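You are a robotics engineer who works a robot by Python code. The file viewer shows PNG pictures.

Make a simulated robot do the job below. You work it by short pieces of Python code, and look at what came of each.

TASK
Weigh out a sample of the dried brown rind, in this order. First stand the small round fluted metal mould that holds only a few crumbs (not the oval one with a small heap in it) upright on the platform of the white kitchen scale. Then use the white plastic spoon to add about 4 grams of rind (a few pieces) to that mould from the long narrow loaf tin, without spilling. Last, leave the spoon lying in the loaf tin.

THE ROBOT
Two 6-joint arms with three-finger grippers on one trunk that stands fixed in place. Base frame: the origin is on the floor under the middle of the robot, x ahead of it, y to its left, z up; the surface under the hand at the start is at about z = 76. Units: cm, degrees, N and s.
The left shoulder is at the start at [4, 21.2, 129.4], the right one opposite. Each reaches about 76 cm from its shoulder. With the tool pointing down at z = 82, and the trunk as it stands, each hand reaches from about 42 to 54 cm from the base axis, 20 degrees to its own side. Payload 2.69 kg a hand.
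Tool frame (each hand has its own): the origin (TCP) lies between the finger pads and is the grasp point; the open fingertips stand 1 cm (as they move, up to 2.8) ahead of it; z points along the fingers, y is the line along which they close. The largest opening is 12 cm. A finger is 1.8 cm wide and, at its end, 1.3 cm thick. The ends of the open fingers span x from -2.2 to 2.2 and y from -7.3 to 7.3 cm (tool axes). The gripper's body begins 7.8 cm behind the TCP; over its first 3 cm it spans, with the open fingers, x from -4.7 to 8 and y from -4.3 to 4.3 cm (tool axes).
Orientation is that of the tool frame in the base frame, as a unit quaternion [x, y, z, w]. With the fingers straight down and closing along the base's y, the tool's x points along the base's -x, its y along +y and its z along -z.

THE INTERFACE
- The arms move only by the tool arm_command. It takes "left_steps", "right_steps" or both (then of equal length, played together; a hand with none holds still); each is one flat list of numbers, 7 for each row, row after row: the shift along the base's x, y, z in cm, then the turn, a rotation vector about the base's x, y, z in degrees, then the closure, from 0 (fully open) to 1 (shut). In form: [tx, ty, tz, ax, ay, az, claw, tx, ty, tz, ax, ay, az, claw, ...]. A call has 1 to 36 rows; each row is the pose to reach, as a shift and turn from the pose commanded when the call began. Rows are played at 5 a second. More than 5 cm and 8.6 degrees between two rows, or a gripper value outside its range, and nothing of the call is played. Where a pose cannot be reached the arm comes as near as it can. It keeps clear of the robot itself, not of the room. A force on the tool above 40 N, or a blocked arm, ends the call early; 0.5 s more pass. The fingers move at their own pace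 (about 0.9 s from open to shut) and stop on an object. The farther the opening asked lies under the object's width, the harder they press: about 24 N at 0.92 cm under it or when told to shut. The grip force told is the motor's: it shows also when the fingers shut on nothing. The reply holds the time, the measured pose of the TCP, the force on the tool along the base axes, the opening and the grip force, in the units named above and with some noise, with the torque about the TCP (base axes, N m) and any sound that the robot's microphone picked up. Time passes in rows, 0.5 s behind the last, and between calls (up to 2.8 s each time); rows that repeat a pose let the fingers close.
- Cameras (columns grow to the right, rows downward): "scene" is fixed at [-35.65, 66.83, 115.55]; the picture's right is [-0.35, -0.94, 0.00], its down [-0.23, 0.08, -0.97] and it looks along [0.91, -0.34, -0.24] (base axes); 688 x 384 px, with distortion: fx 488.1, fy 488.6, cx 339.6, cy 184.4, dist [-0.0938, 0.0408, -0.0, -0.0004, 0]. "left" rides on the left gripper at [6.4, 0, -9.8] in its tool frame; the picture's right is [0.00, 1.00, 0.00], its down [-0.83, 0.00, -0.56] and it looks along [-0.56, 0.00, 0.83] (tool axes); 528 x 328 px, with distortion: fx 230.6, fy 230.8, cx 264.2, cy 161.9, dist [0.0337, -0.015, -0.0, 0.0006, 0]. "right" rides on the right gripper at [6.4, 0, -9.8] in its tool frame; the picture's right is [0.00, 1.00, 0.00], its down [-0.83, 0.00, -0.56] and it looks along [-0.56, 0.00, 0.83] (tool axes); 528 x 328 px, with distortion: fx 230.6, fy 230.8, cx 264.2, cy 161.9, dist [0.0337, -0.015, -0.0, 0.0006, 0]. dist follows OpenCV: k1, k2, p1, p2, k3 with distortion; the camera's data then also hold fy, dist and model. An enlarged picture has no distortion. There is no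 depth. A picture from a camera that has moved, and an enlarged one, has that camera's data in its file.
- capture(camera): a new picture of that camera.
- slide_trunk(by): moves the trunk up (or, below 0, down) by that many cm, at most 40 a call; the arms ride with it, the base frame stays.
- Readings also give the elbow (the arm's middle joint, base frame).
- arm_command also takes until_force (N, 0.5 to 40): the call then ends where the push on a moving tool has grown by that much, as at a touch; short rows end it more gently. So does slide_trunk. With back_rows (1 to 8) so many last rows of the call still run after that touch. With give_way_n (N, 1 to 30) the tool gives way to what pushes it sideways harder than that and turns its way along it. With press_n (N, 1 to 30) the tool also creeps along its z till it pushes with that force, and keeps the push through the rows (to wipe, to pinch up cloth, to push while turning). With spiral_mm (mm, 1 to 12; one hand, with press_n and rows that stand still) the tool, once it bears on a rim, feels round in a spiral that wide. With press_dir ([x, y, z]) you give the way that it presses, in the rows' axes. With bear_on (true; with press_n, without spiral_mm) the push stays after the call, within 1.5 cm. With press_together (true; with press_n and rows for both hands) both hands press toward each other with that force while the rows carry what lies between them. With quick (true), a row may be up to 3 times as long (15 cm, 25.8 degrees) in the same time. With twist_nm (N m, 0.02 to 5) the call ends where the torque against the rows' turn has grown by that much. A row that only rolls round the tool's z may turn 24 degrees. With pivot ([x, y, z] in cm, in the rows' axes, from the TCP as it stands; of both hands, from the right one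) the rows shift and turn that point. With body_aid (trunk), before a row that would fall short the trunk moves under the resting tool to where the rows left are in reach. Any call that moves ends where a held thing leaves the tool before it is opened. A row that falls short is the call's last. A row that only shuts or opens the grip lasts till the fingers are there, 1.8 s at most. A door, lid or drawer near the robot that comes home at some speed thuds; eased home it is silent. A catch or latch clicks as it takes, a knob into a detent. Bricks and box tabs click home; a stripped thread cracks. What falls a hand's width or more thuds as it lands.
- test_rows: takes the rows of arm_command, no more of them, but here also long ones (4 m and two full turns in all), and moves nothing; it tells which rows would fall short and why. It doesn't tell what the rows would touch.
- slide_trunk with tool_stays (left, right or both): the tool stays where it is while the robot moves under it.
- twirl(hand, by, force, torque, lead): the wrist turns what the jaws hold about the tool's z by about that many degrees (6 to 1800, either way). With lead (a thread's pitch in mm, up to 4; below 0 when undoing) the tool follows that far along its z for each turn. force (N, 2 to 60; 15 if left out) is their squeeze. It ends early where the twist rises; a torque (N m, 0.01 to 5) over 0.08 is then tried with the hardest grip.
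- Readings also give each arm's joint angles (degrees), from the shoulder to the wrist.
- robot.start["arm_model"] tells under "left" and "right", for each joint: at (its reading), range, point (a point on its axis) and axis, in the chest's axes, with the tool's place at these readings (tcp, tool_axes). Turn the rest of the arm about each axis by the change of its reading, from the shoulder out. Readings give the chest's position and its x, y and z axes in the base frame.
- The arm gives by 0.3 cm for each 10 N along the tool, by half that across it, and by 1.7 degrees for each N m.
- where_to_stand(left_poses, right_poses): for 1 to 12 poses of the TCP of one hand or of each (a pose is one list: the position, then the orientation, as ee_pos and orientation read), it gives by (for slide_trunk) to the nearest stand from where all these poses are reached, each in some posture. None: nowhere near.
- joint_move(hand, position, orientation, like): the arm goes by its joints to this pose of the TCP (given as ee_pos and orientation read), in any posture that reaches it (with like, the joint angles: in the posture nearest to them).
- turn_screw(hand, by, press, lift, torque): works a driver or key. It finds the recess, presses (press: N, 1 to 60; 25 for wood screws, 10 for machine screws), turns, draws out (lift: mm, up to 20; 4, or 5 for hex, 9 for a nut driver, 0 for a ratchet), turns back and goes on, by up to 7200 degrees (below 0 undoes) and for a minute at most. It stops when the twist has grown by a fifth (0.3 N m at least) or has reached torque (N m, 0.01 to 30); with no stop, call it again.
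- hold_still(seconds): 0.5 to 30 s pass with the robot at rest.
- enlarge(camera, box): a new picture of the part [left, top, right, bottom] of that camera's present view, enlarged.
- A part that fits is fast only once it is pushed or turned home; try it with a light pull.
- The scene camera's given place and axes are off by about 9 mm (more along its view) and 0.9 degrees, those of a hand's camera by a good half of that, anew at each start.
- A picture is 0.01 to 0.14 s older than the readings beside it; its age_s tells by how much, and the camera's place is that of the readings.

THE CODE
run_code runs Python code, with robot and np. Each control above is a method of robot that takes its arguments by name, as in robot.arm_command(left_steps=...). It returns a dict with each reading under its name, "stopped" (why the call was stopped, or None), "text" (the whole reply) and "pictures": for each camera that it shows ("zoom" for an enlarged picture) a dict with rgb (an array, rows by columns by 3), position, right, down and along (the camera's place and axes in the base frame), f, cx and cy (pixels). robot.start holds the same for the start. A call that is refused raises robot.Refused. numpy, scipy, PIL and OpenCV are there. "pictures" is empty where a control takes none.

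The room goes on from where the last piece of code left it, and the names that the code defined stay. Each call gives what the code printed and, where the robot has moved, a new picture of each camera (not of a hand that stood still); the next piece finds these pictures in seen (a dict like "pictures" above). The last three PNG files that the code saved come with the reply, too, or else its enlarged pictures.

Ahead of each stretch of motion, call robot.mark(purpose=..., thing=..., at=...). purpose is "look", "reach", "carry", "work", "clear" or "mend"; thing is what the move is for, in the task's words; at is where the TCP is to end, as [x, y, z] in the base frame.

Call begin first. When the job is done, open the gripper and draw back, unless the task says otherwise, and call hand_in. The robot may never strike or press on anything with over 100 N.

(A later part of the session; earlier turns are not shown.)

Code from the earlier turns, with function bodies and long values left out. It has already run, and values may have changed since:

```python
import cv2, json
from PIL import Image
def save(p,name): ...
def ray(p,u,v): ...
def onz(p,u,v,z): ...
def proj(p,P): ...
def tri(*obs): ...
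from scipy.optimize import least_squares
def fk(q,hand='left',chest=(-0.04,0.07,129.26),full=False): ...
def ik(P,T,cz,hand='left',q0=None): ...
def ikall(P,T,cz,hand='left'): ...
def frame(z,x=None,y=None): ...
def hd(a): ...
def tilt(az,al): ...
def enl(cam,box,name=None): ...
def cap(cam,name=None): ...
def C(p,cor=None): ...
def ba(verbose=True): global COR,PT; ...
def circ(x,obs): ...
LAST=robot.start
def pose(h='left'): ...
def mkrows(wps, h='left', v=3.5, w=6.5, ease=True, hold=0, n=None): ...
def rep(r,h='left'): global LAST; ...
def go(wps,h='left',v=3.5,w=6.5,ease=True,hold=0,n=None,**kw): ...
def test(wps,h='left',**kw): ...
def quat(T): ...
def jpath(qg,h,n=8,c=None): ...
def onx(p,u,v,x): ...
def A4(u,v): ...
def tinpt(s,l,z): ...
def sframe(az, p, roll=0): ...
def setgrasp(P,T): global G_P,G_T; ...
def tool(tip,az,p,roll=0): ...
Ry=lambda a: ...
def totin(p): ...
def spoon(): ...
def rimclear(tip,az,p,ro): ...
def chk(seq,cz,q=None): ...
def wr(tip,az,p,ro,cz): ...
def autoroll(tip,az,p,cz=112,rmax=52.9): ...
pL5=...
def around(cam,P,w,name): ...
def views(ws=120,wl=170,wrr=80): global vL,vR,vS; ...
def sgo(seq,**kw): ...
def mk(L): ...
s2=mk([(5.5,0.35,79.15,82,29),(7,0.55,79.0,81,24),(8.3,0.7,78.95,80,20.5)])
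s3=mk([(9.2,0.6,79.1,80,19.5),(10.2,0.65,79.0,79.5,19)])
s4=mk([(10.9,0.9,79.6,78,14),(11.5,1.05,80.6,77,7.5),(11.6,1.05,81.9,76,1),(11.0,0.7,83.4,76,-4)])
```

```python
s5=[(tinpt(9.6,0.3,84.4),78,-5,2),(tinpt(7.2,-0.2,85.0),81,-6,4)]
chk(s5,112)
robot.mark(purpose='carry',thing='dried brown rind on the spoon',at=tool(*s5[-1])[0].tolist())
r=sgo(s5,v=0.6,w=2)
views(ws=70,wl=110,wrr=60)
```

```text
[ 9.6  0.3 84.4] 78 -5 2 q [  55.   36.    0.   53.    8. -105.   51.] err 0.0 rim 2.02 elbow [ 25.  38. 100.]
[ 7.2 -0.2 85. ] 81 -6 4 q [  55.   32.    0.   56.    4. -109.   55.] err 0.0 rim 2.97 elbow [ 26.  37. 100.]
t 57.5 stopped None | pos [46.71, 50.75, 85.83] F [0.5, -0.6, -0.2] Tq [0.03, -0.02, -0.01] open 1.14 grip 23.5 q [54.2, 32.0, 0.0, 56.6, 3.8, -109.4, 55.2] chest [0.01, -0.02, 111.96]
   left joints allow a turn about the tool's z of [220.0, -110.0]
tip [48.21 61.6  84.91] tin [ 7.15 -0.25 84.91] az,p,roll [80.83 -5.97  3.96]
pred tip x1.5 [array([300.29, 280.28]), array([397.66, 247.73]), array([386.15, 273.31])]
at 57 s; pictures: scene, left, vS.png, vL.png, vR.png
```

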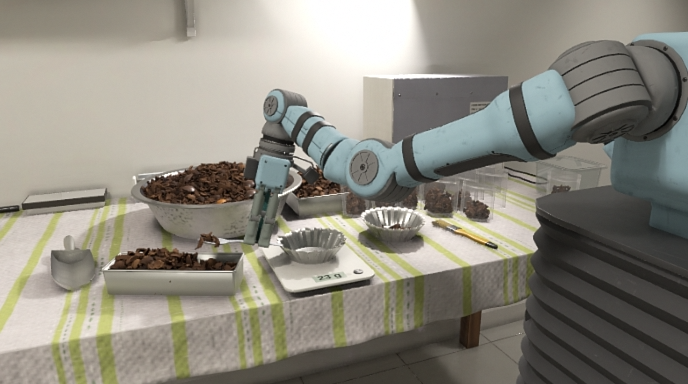

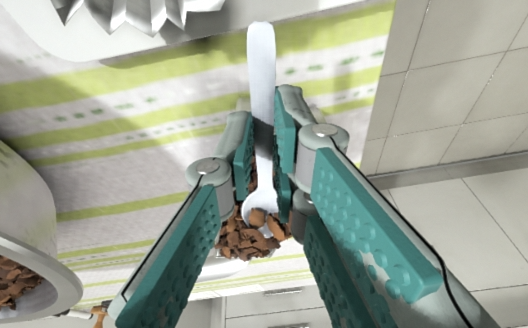

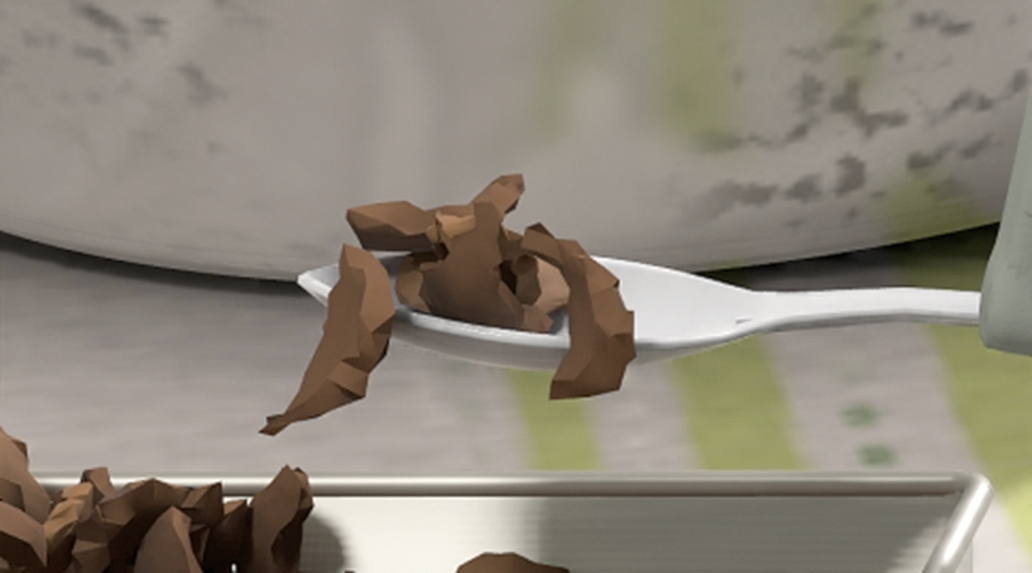

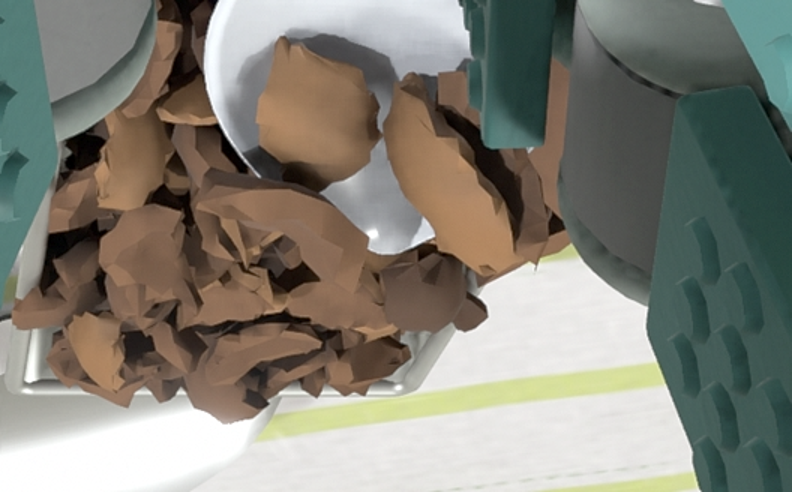

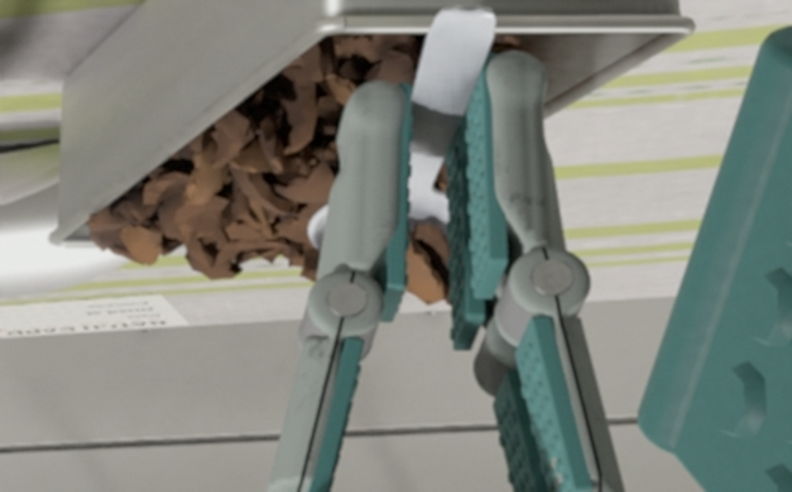

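```python
oS,oL=vS,vL
rep(robot.hold_still(seconds=2))
views(ws=70,wl=110,wrr=60)
def warp(a,b):
    s=b['f']/a['f']; M=np.array([[s,0,b['cx']-s*a['cx']],[0,s,b['cy']-s*a['cy']]])
    return cv2.warpAffine(np.asarray(a['rgb']).astype(np.uint8),M,b['rgb'].shape[1::-1])
for a,b,n in ((oS,vS,'dS.png'),(oL,vL,'dL.png')):
    w=warp(a,b); g=np.asarray(b['rgb']).astype(np.uint8)
    Image.fromarray(np.hstack([g,np.clip(np.abs(w.astype(int)-g)*3,0,255).astype(np.uint8)])).save(n)
m1=enl('scene',[265,215,360,275],'m1.png')
```

```text
t 59.5 stopped None | pos [46.69, 50.77, 85.82] F [-0.1, 0.6, 0.2] Tq [0.0, 0.03, 0.02] open 1.14 grip 24.1 q [54.3, 32.0, 0.0, 56.5, 3.8, -109.4, 55.1] chest [-0.0, -0.0, 111.96]
   left_mean force [0.11, -0.04, 0.02]
   right_mean force [-0.24, -0.1, -0.03]
tip [48.19 61.62 84.9 ] tin [ 7.16 -0.22 84.9 ] az,p,roll [80.83 -5.97  3.96]
pred tip x1.5 [array([312.76, 281.84]), array([398.15, 248.2 ]), array([386.83, 272.83])]
at 59 s; pictures: scene, dS.png, dL.png, m1.png
```

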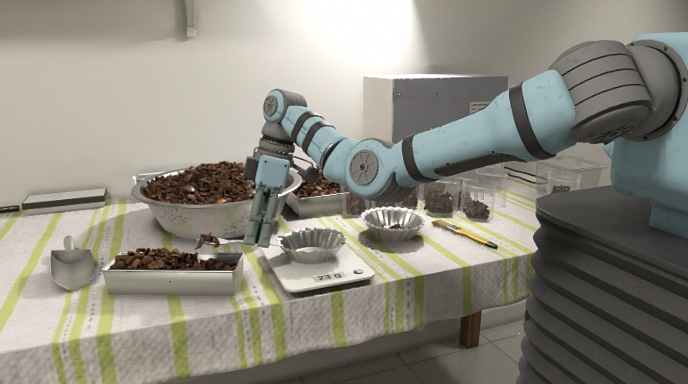

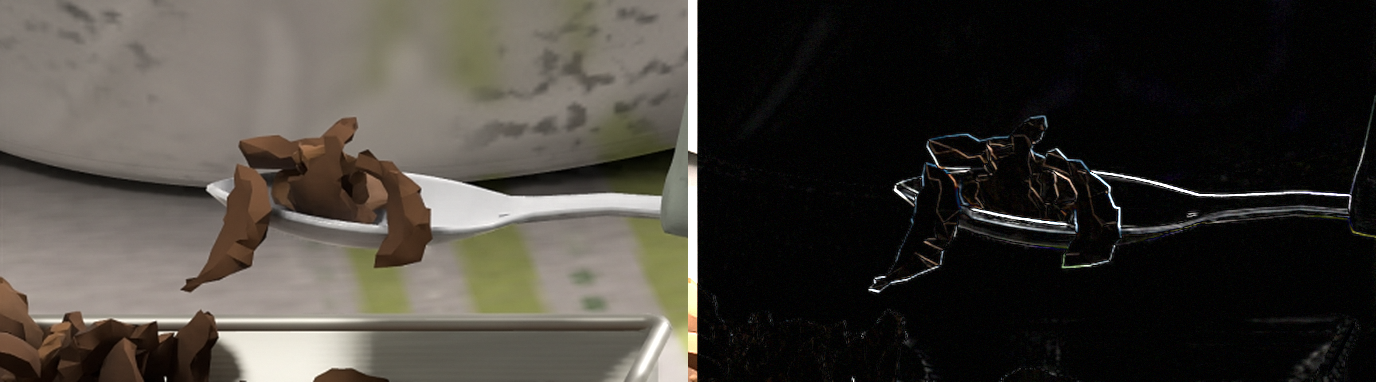

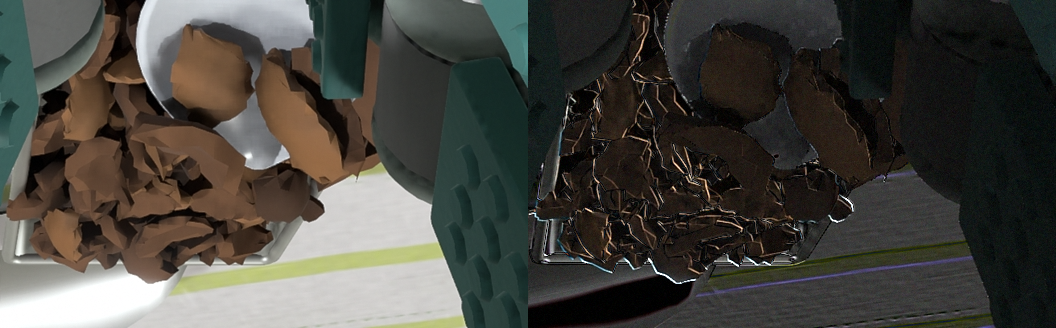

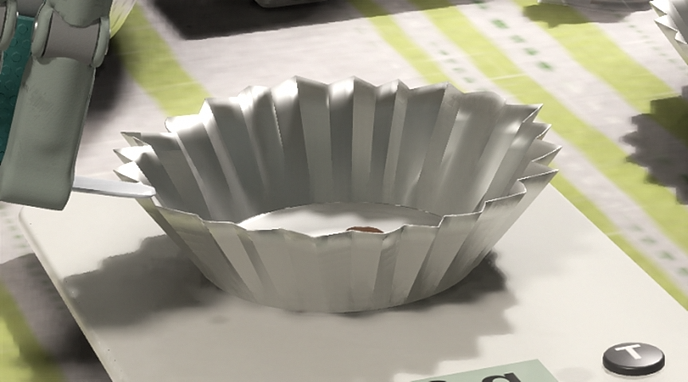

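```python
obs=[(m1,*t) for t in [(114,150),(121,133),(114,169),(543,104),(552,124),(560,148),(558,171),(297,76),(352,77),(398,79),(447,82),(493,92),(252,86),(205,98),(167,118)]]
s=least_squares(lambda x:circ([*x,6.85],obs),[50,40,81.7]);print(s.x,np.std(s.fun))
print(tri((C(m1),338,153),(C(pL5),238,50)))
s6=[(np.array([48.2,58.5,85.6]),86,-5.5,4),(np.array([48.4,54,85.7]),94,-5,4),(np.array([48.7,49.5,85.6]),101,-5,4),(np.array([49,45,85.4]),107,-5,4),(np.array([49.3,41.3,85.0]),112,-4,3)]
chk(s6,112)
s7=[(np.array([49.4,41,83.0]),114,12,0),(np.array([49.5,40.8,81.5]),114,26,-4),(np.array([49.6,40.5,80.8]),112,42,-6),(np.array([49.7,40.2,80.6]),110,58,-8),(np.array([49.7,40.0,80.6]),110,72,-14)]
chk(s7,112)
test([(*tool(*s),1) for s in s6],v=1.1,w=2)
```

```text
[48.15 40.37 81.82] 0.22841132345961865
(array([49.83, 40.02, 81.15]), [0.05, 0.05])
[ 4.3 -1.4 85.6] 86 -5.5 4 q [  57.   28.    0.   57.    0. -113.   62.] err 0.0 rim 3.65 elbow [ 27.  35. 100.]
[ 0.2 -3.2 85.7] 94 -5 4 q [  60.   21.    0.   52.   -5. -114.   72.] err 0.0 rim 4.38 elbow [ 29.  32. 101.]
[-3.9 -5.2 85.6] 101 -5 4 q [  64.   15.    0.   46.   -8. -114.   83.] err 0.0 rim None elbow [ 31.  29. 102.]
[-8.  -7.1 85.4] 107 -5 4 q [  69.   10.    0.   36.  -10. -111.   93.] err 0.0 rim None elbow [ 32.  26. 104.]
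[-11.3  -8.8  85. ] 112 -4 3 q [  73.    6.    0.   28.  -10. -107.  102.] err 0.0 rim None elbow [ 33.  24. 106.]
[-11.5  -9.   83. ] 114 12 0 q [  64.   14.    0.   50.   10. -114.  104.] err 0.0 rim None elbow [ 31.  28. 102.]
[-11.7  -9.2  81.5] 114 26 -4 q [  56.   23.    0.   64.   32. -112.  110.] err 0.0 rim None elbow [28. 33. 99.]
[-11.9  -9.4  80.8] 112 42 -6 q [  50.   34.    0.   66.   57. -105.  112.] err 0.0 rim None elbow [24. 38. 98.]
[-12.2  -9.6  80.6] 110 58 -8 q [ 45.  43.   0.  60.  80. -97. 105.] err 0.0 rim None elbow [21. 41. 99.]
[-12.4  -9.6  80.6] 110 72 -14 q [ 35.  49.   0.  59. 101. -85. 101.] err 0.0 rim None elbow [17. 43. 98.]
every row is in reach
at 59 s; pictures: scene
```

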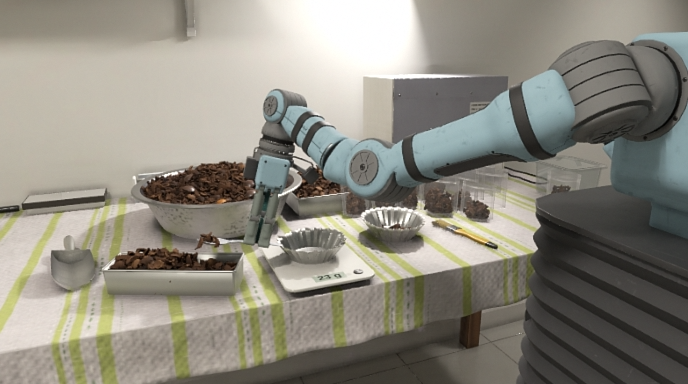

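```python
s6[-1]=(np.array([49.3,41.3,85.0]),111,-3,2.5)
robot.mark(purpose='carry',thing='dried brown rind on the spoon',at=tool(*s6[-1])[0].tolist())
r=sgo(s6,v=1.1,w=2)
views(ws=130,wl=170,wrr=90)
```

```text
t 64.6 stopped None | pos [53.57, 31.18, 86.55] F [-0.7, 0.1, 0.7] Tq [0.0, -0.01, 0.02] open 1.14 grip 24.1 q [69.2, 6.8, 0.0, 36.2, -9.4, -110.3, 100.4] chest [-0.0, -0.04, 111.96]
   left joints allow a turn about the tool's z of [270.0, -70.0]
tip [49.52 41.29 85.08] tin [-11.22  -9.    85.08] az,p,roll [110.8   -3.15   2.34]
pred tip x1.5 [array([437.64, 301.24]), array([397.78, 247.52]), array([438.73, 269.59])]
at 65 s; pictures: scene, left, vS.png, vL.png, vR.png
```

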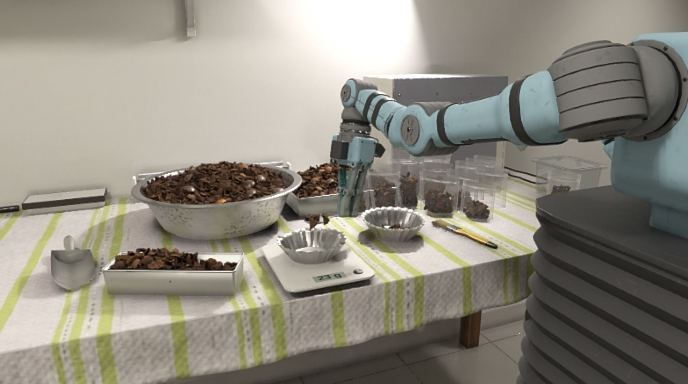

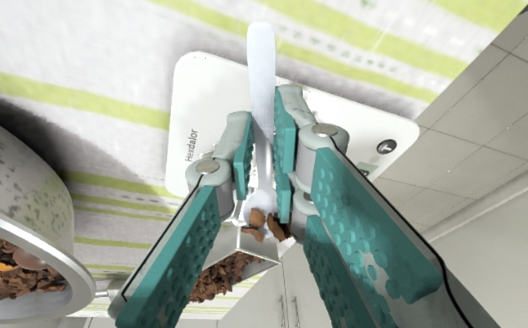

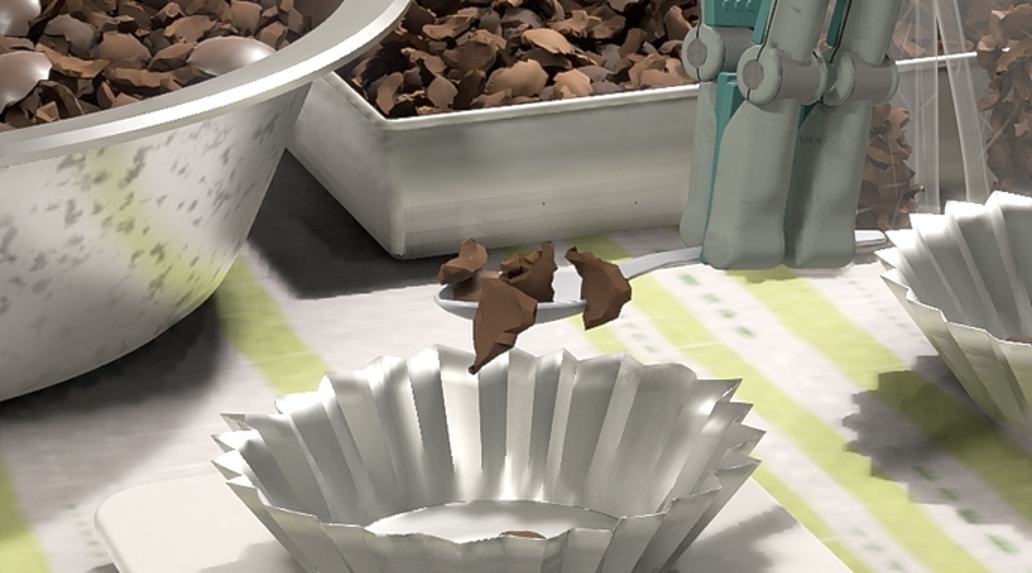

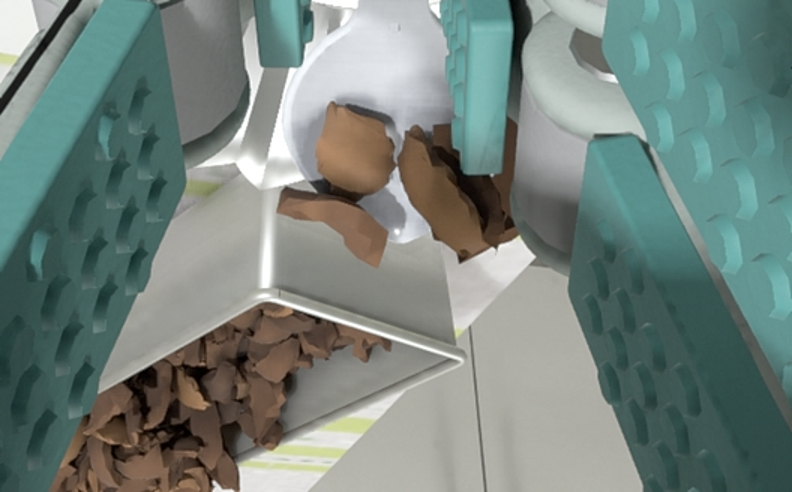

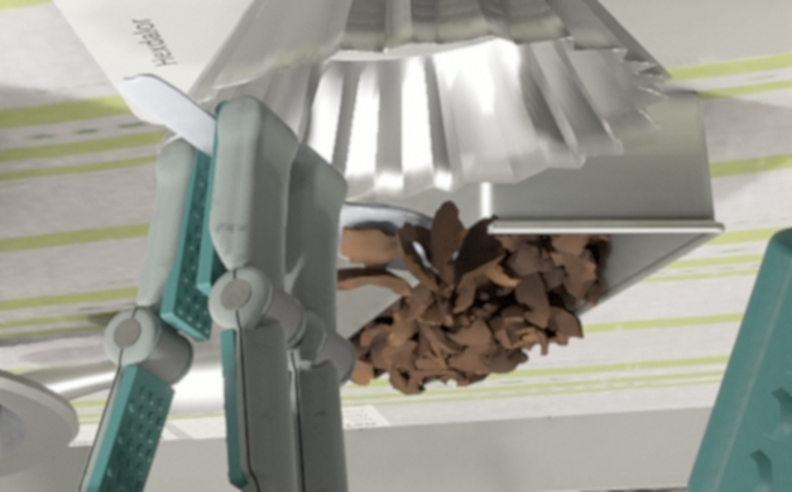

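```python
def mviews():
    global vS,vL,vR
    tip,e=spoon(); print('tip',tip,'az,p,roll',e)
    vS=around('scene',[46,40,80.5],130,'vS.png'); vL=around('left',tip,190,'vL.png'); vR=around('right',[48,40,81],110,'vR.png')
robot.mark(purpose='work',thing='rind into the small round fluted mould',at=tool(*s7[2])[0].tolist())
r=sgo([s7[0],(np.array([49.5,40.8,81.2]),114,28,-4)],v=0.8,w=2.5)
mviews()
```

```text
t 68.5 stopped None | pos [52.87, 33.02, 88.07] F [0.2, 0.2, -0.1] Tq [-0.04, -0.03, 0.02] open 1.14 grip 23.9 q [54.9, 24.8, 0.0, 64.0, 35.2, -111.6, 110.4] chest [-0.0, -0.01, 111.96]
   left joints allow a turn about the tool's z of [280.0, -60.0]
tip [49.41 40.84 81.17] az,p,roll [114.02  28.04  -3.48]
at 69 s; pictures: scene, left, vS.png, vL.png, vR.png
```

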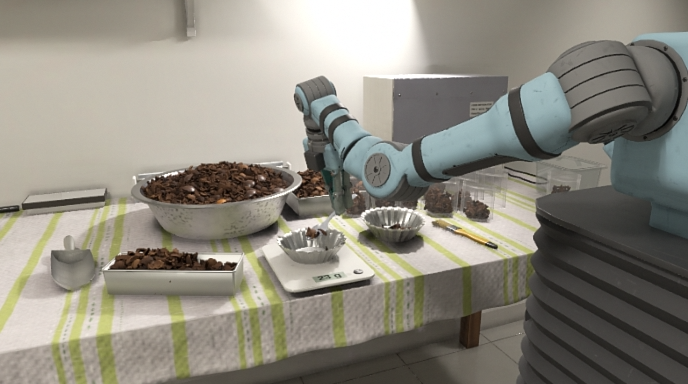

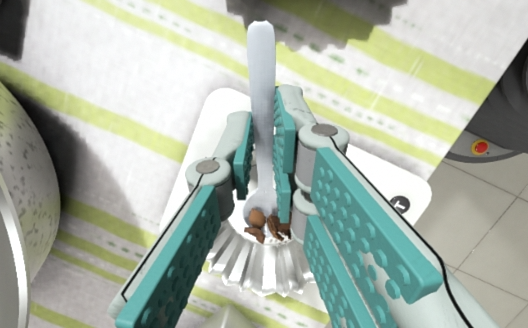

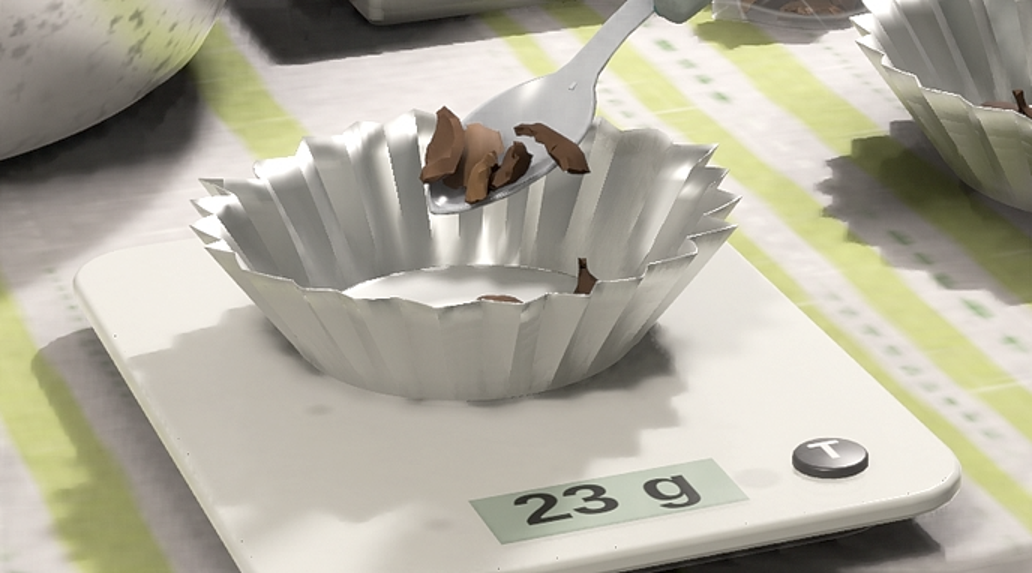

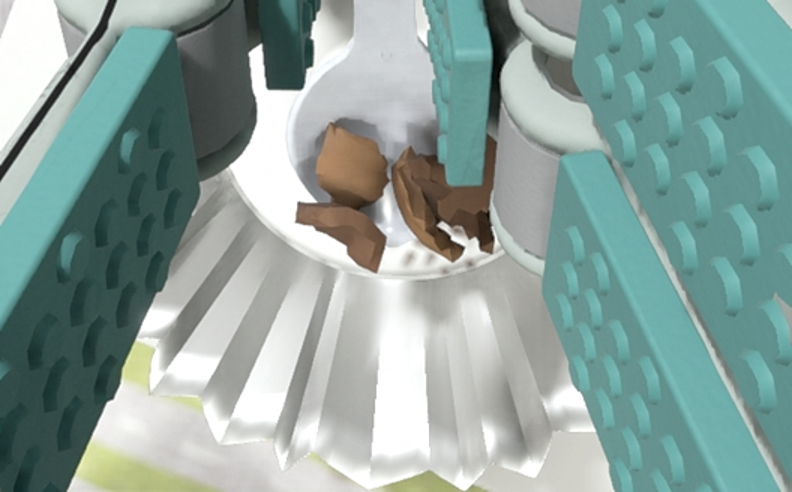

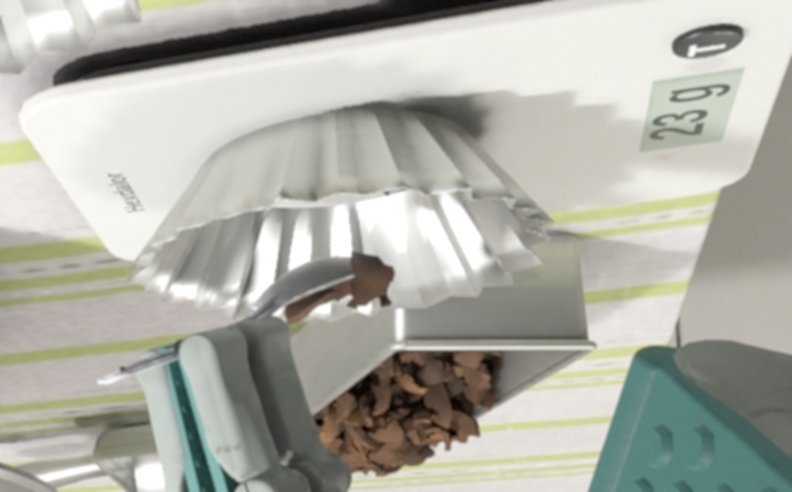

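```python
r=sgo([(np.array([49.7,40.3,80.5]),112,44,-6)],v=0.8,w=2.5)
mviews()
```

```text
t 70.7 stopped None | pos [51.83, 34.27, 89.48] F [-0.7, 0.0, 0.0] Tq [0.0, 0.02, 0.02] open 1.14 grip 24.2 q [48.4, 35.3, 0.0, 66.9, 60.3, -103.2, 112.1] chest [-0.0, -0.01, 111.96]
   left joints allow a turn about the tool's z of [280.0, -60.0]
tip [49.53 40.16 80.49] az,p,roll [112.36  44.02  -6.06]
at 71 s; pictures: scene, left, vS.png, vL.png, vR.png
```

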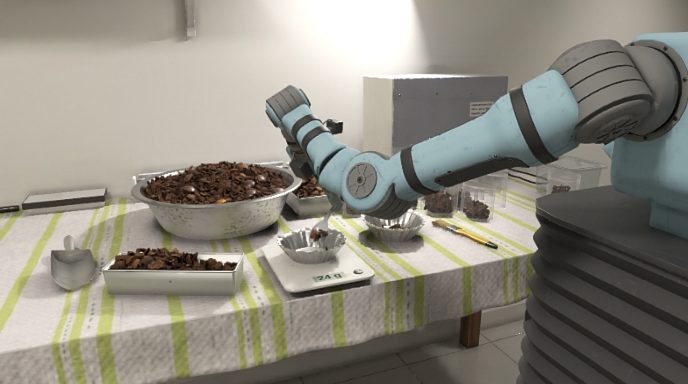

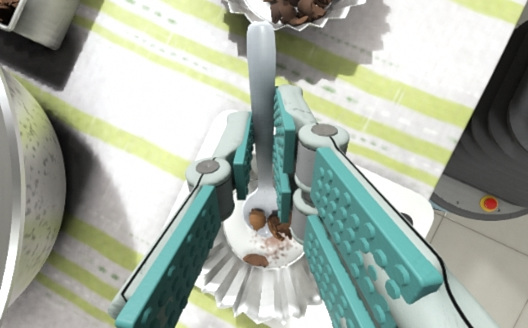

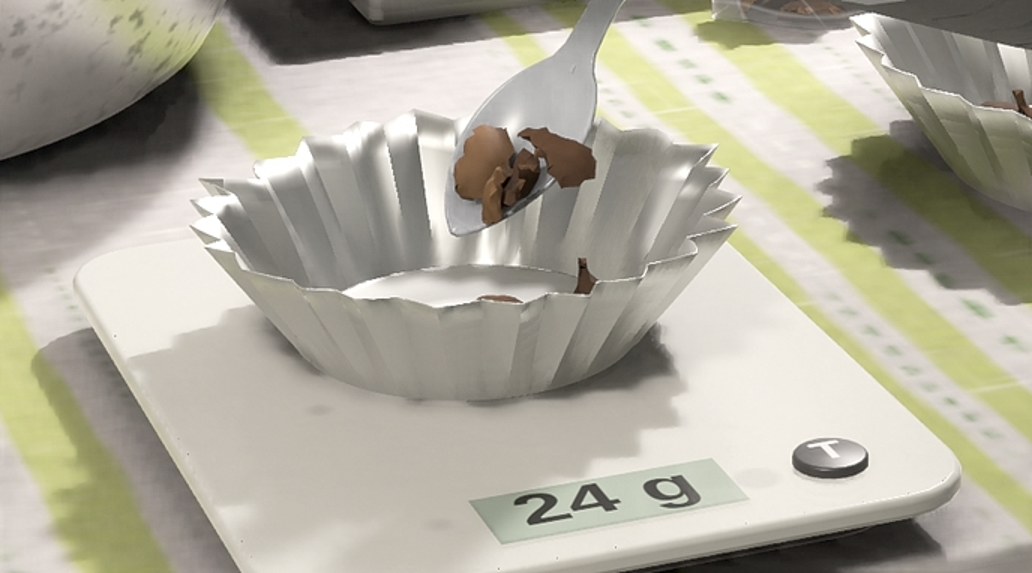

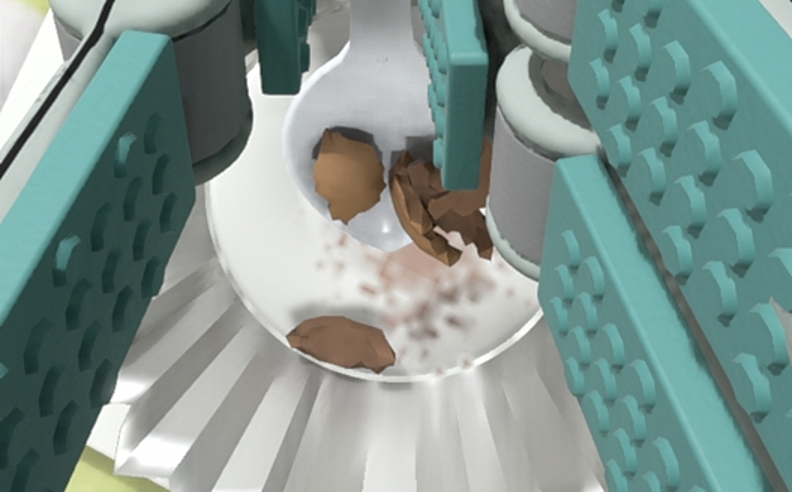

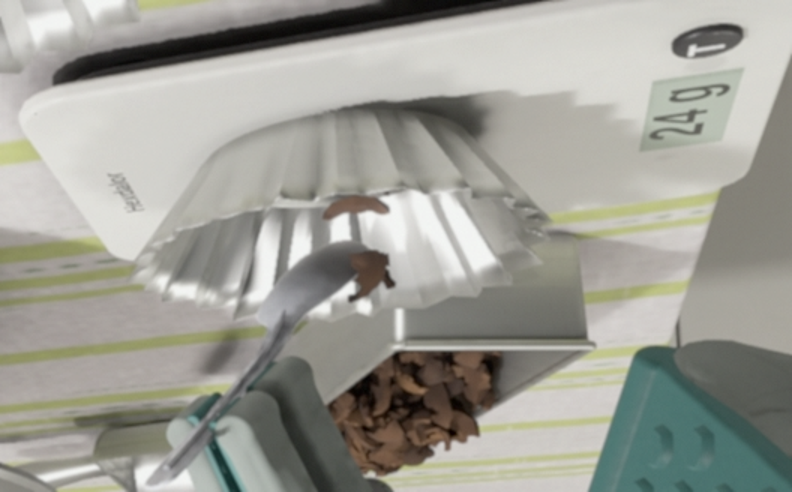

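```python
s8=[(np.array([49.9,40.1,80.5]),111,54,-8),(np.array([50.0,40.0,80.6]),110,64,-10)]
robot.mark(purpose='work',thing='rind into the small round fluted mould',at=tool(*s8[-1])[0].tolist())
r=sgo(s8,v=0.8,w=2.5)
mviews()
```

```text
t 74.0 stopped None | pos [50.7, 37.38, 91.2] F [-0.2, -0.9, -0.2] Tq [0.02, 0.02, -0.03] open 1.14 grip 23.6 q [42.4, 45.3, 0.0, 58.6, 87.6, -92.3, 103.2] chest [-0.01, -0.0, 111.96]
   left joints allow a turn about the tool's z of [270.0, -70.0]
tip [49.97 40.22 80.61] az,p,roll [109.76  63.78 -10.54]
at 74 s; pictures: scene, left, vS.png, vL.png, vR.png
```

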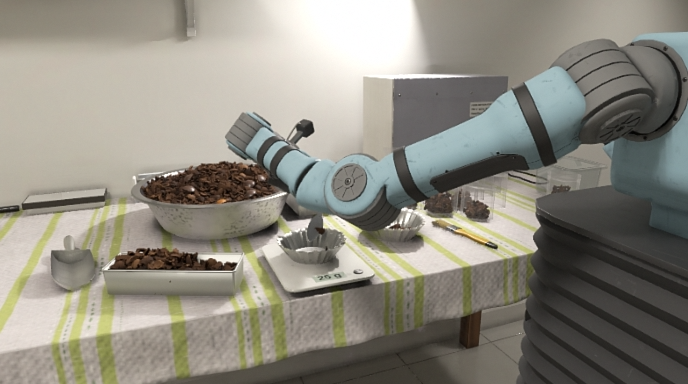

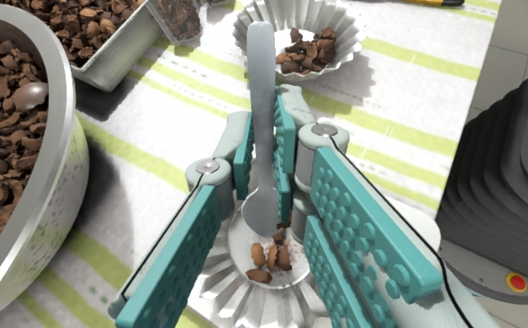

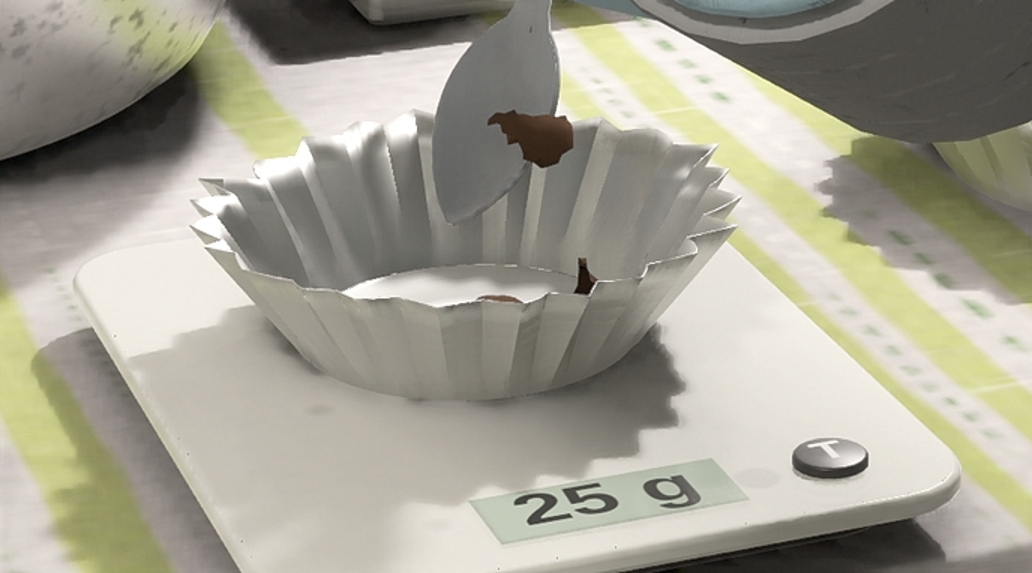

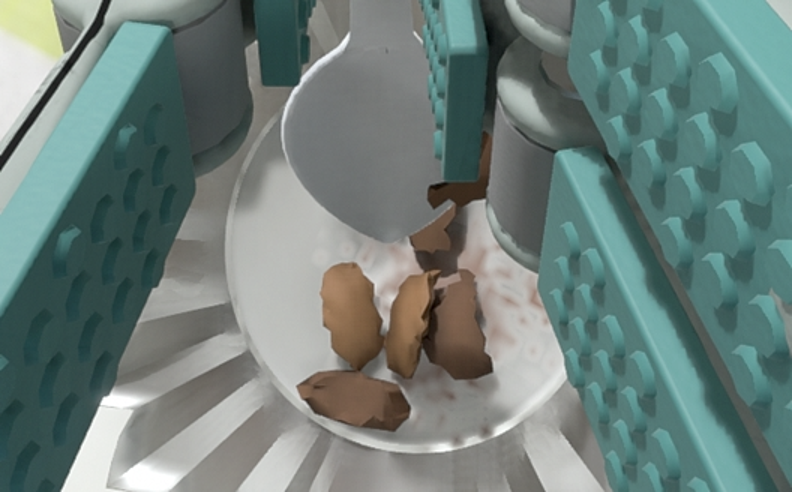

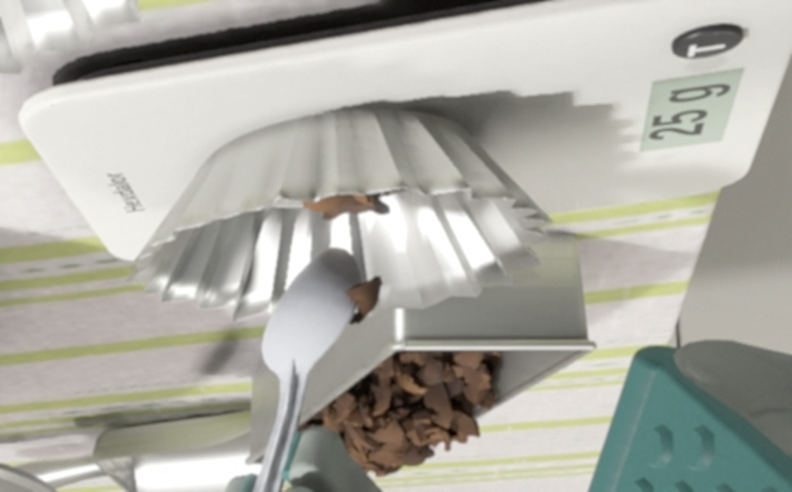

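```python
s9=[(np.array([50.2,40.3,80.2]),110,74,-15),(np.array([50.4,40.4,79.9]),110,86,-22)]
chk(s9,112,q=np.array(LAST['left_joint angles']))
robot.mark(purpose='work',thing='rind into the small round fluted mould',at=tool(*s9[-1])[0].tolist())
r=sgo(s9,v=1.0,w=4)
mviews()
```

```text
[-11.9 -10.   80.2] 110 74 -15 q [ 36.  49.   0.  56. 102. -85.  98.] err 0.0 rim None elbow [17. 43. 98.]
[-11.7 -10.1  79.9] 110 86 -22 q [ 27.  52.   0.  53. 121. -76.  92.] err 0.0 rim None elbow [15. 44. 97.]
t 76.6 stopped None | pos [49.44, 41.2, 90.81] F [0.1, 0.4, -0.1] Tq [0.0, 0.01, 0.0] open 1.14 grip 23.8 q [26.9, 51.4, 0.0, 52.9, 120.8, -76.3, 92.1] chest [-0.01, -0.0, 111.96]
   left joints allow a turn about the tool's z of [260.0, -80.0]
tip [50.47 40.29 79.91] az,p,roll [111.41  86.02 -20.61]
at 77 s; pictures: scene, left, vS.png, vL.png, vR.png
```

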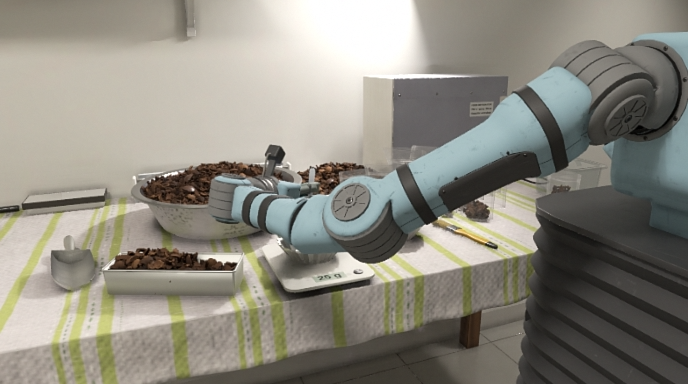

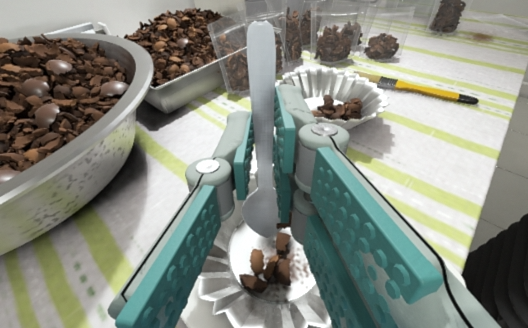

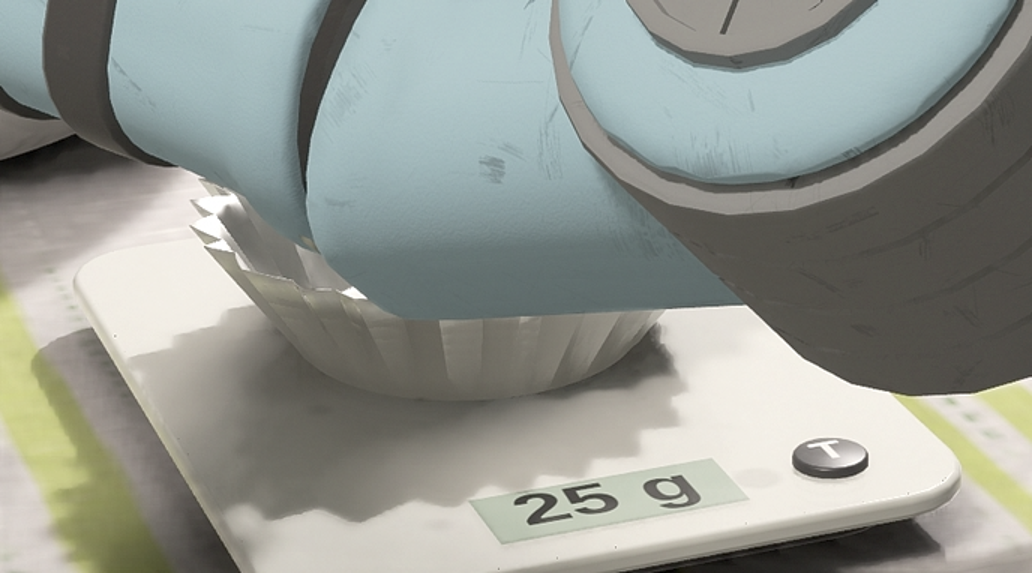

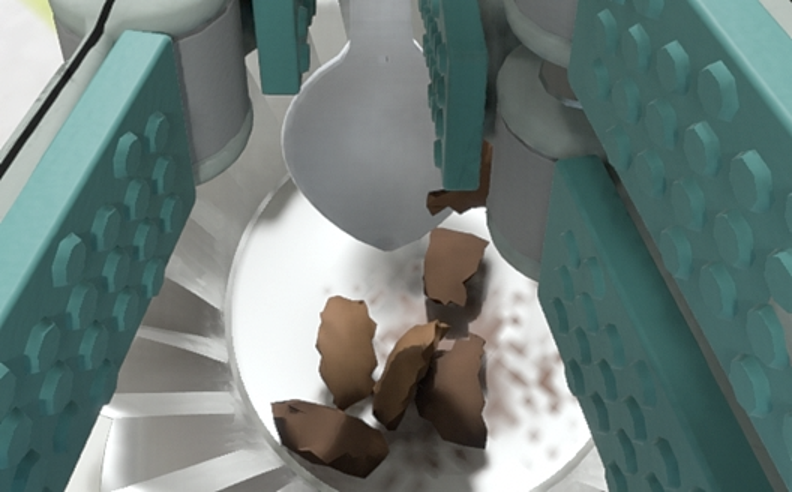

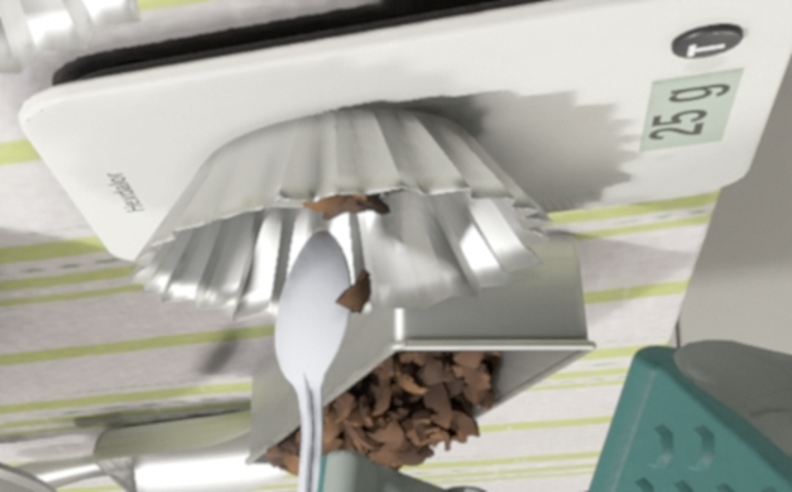

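```python
t1=around('scene',tinpt(11,0,80.5),160,'t1.png')
t2=around('right',tinpt(8,0,80.5),55,'t2.png')
print(proj(C(t1),[PT[k] for k in ('tinNR','tinFR','tinNL','tinFL')])*1.5)
ret=[(np.array([50.0,40.3,81.5]),110,62,-10),(np.array([49.5,41.0,84]),106,36,-7),(np.array([48.3,48.5,85]),94,28,-9),(tinpt(1.0,-0.4,83.6),84,28,-9),*mk([(3.6,-0.1,81.3,82,29)])]
chk(ret,112,q=np.array(LAST['left_joint angles']))
test([(*tool(*s),1) for s in ret],v=2.2,w=5)
```

```text
[[875.96 337.56]
 [937.92 222.15]
 [ 28.02 337.16]
 [156.52 226.17]]
[-12.   -9.8  81.5] 110 62 -10 q [ 44.  45.   0.  60.  85. -94. 105.] err 0.0 rim None elbow [20. 42. 99.]
[-11.5  -9.1  84. ] 106 36 -7 q [  55.   32.    0.   69.   51. -113.  109.] err 0.0 rim None elbow [ 26.  37. 100.]
[-5.  -5.2 85. ] 94 28 -9 q [  54.   38.    0.   65.   49. -115.   90.] err 0.79 rim None elbow [ 24.  39. 101.]
[ 1.  -0.4 83.6] 84 28 -9 q [  59.   45.    0.   48.   46. -115.   64.] err 0.33 rim 2.66 elbow [ 23.  42. 104.]
[ 3.6 -0.1 81.3] 82 29 -11.5 q [  66.   45.    0.   30.   40. -107.   51.] err 0.0 rim 1.31 elbow [ 24.  42. 106.]
left hand would fall short: row 16, 17, 18, 19, 20, 21 (row 16: joint 5 at its end (1 is at the shoulder); short by 1.0 cm and 2.0 degrees; another posture of the arm reaches the last pose; with body_aid the robot looks for a place from which the rows are in reach)
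at 77 s; pictures: scene, t1.png, t2.png
```

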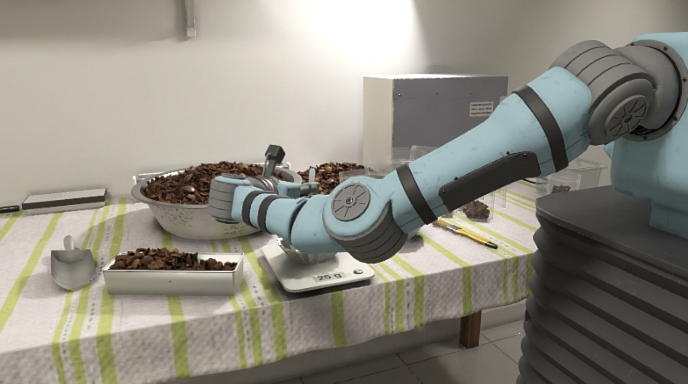

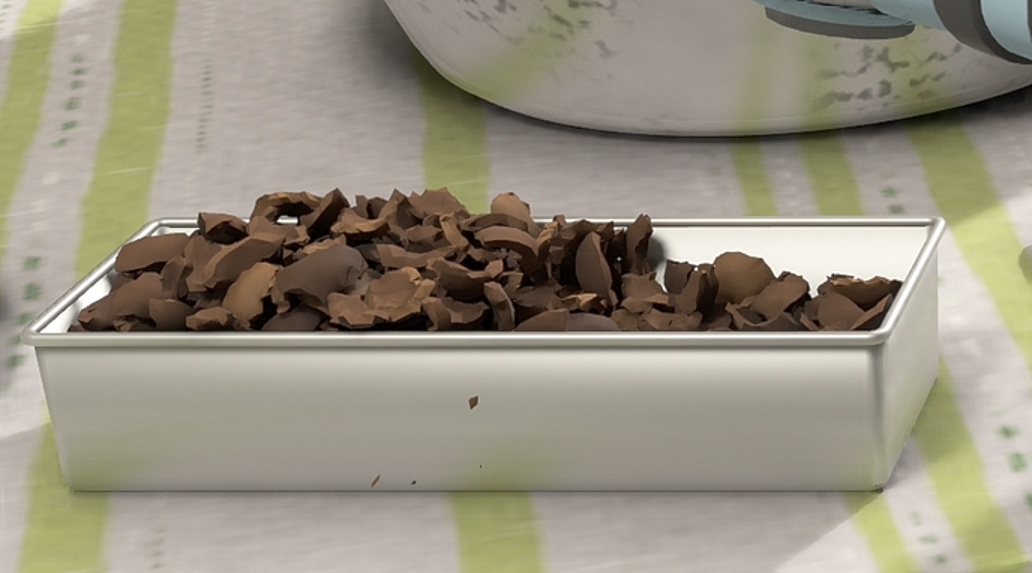

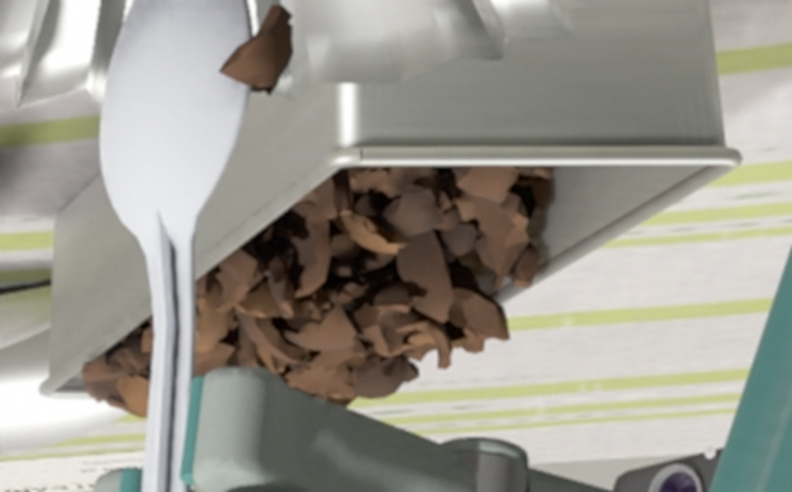

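```python
ret=[(np.array([50.0,40.3,81.5]),110,62,-14),(np.array([49.5,41.0,84]),106,36,-12),(np.array([48.3,48.5,84.6]),95,28,-14),(tinpt(1.0,-0.6,83.3),85,27,-13),*mk([(4.3,-0.4,81.2,82,27)])]
t=robot.test_rows(left_steps=mkrows([(*tool(*s),1) for s in ret],v=2.2,w=5))['text'];print(t)
if 'every row' in t:
    robot.mark(purpose='carry',thing='white plastic spoon back to the loaf tin',at=tool(*ret[-1])[0].tolist())
    r=sgo(ret,v=2.2,w=5)
    views(wl=200)
```

```text
every row is in reach
t 81.9 stopped None | pos [45.76, 50.45, 87.9] F [0.4, -0.5, 0.3] Tq [-0.01, -0.01, 0.0] open 1.14 grip 24.3 q [66.5, 44.8, 0.0, 29.1, 37.8, -105.3, 50.4] chest [-0.0, -0.0, 111.96]
   left joints allow a turn about the tool's z of [220.0, -120.0]
tip [47.3  59.03 81.21] tin [ 4.43 -0.36 81.21] az,p,roll [ 81.77  26.74 -11.28]
pred tip x1.5 [array([418.91, 341.46]), array([396.45, 247.46]), array([392.12, 228.42])]
at 82 s; pictures: scene, left, vS.png, vL.png, vR.png
```

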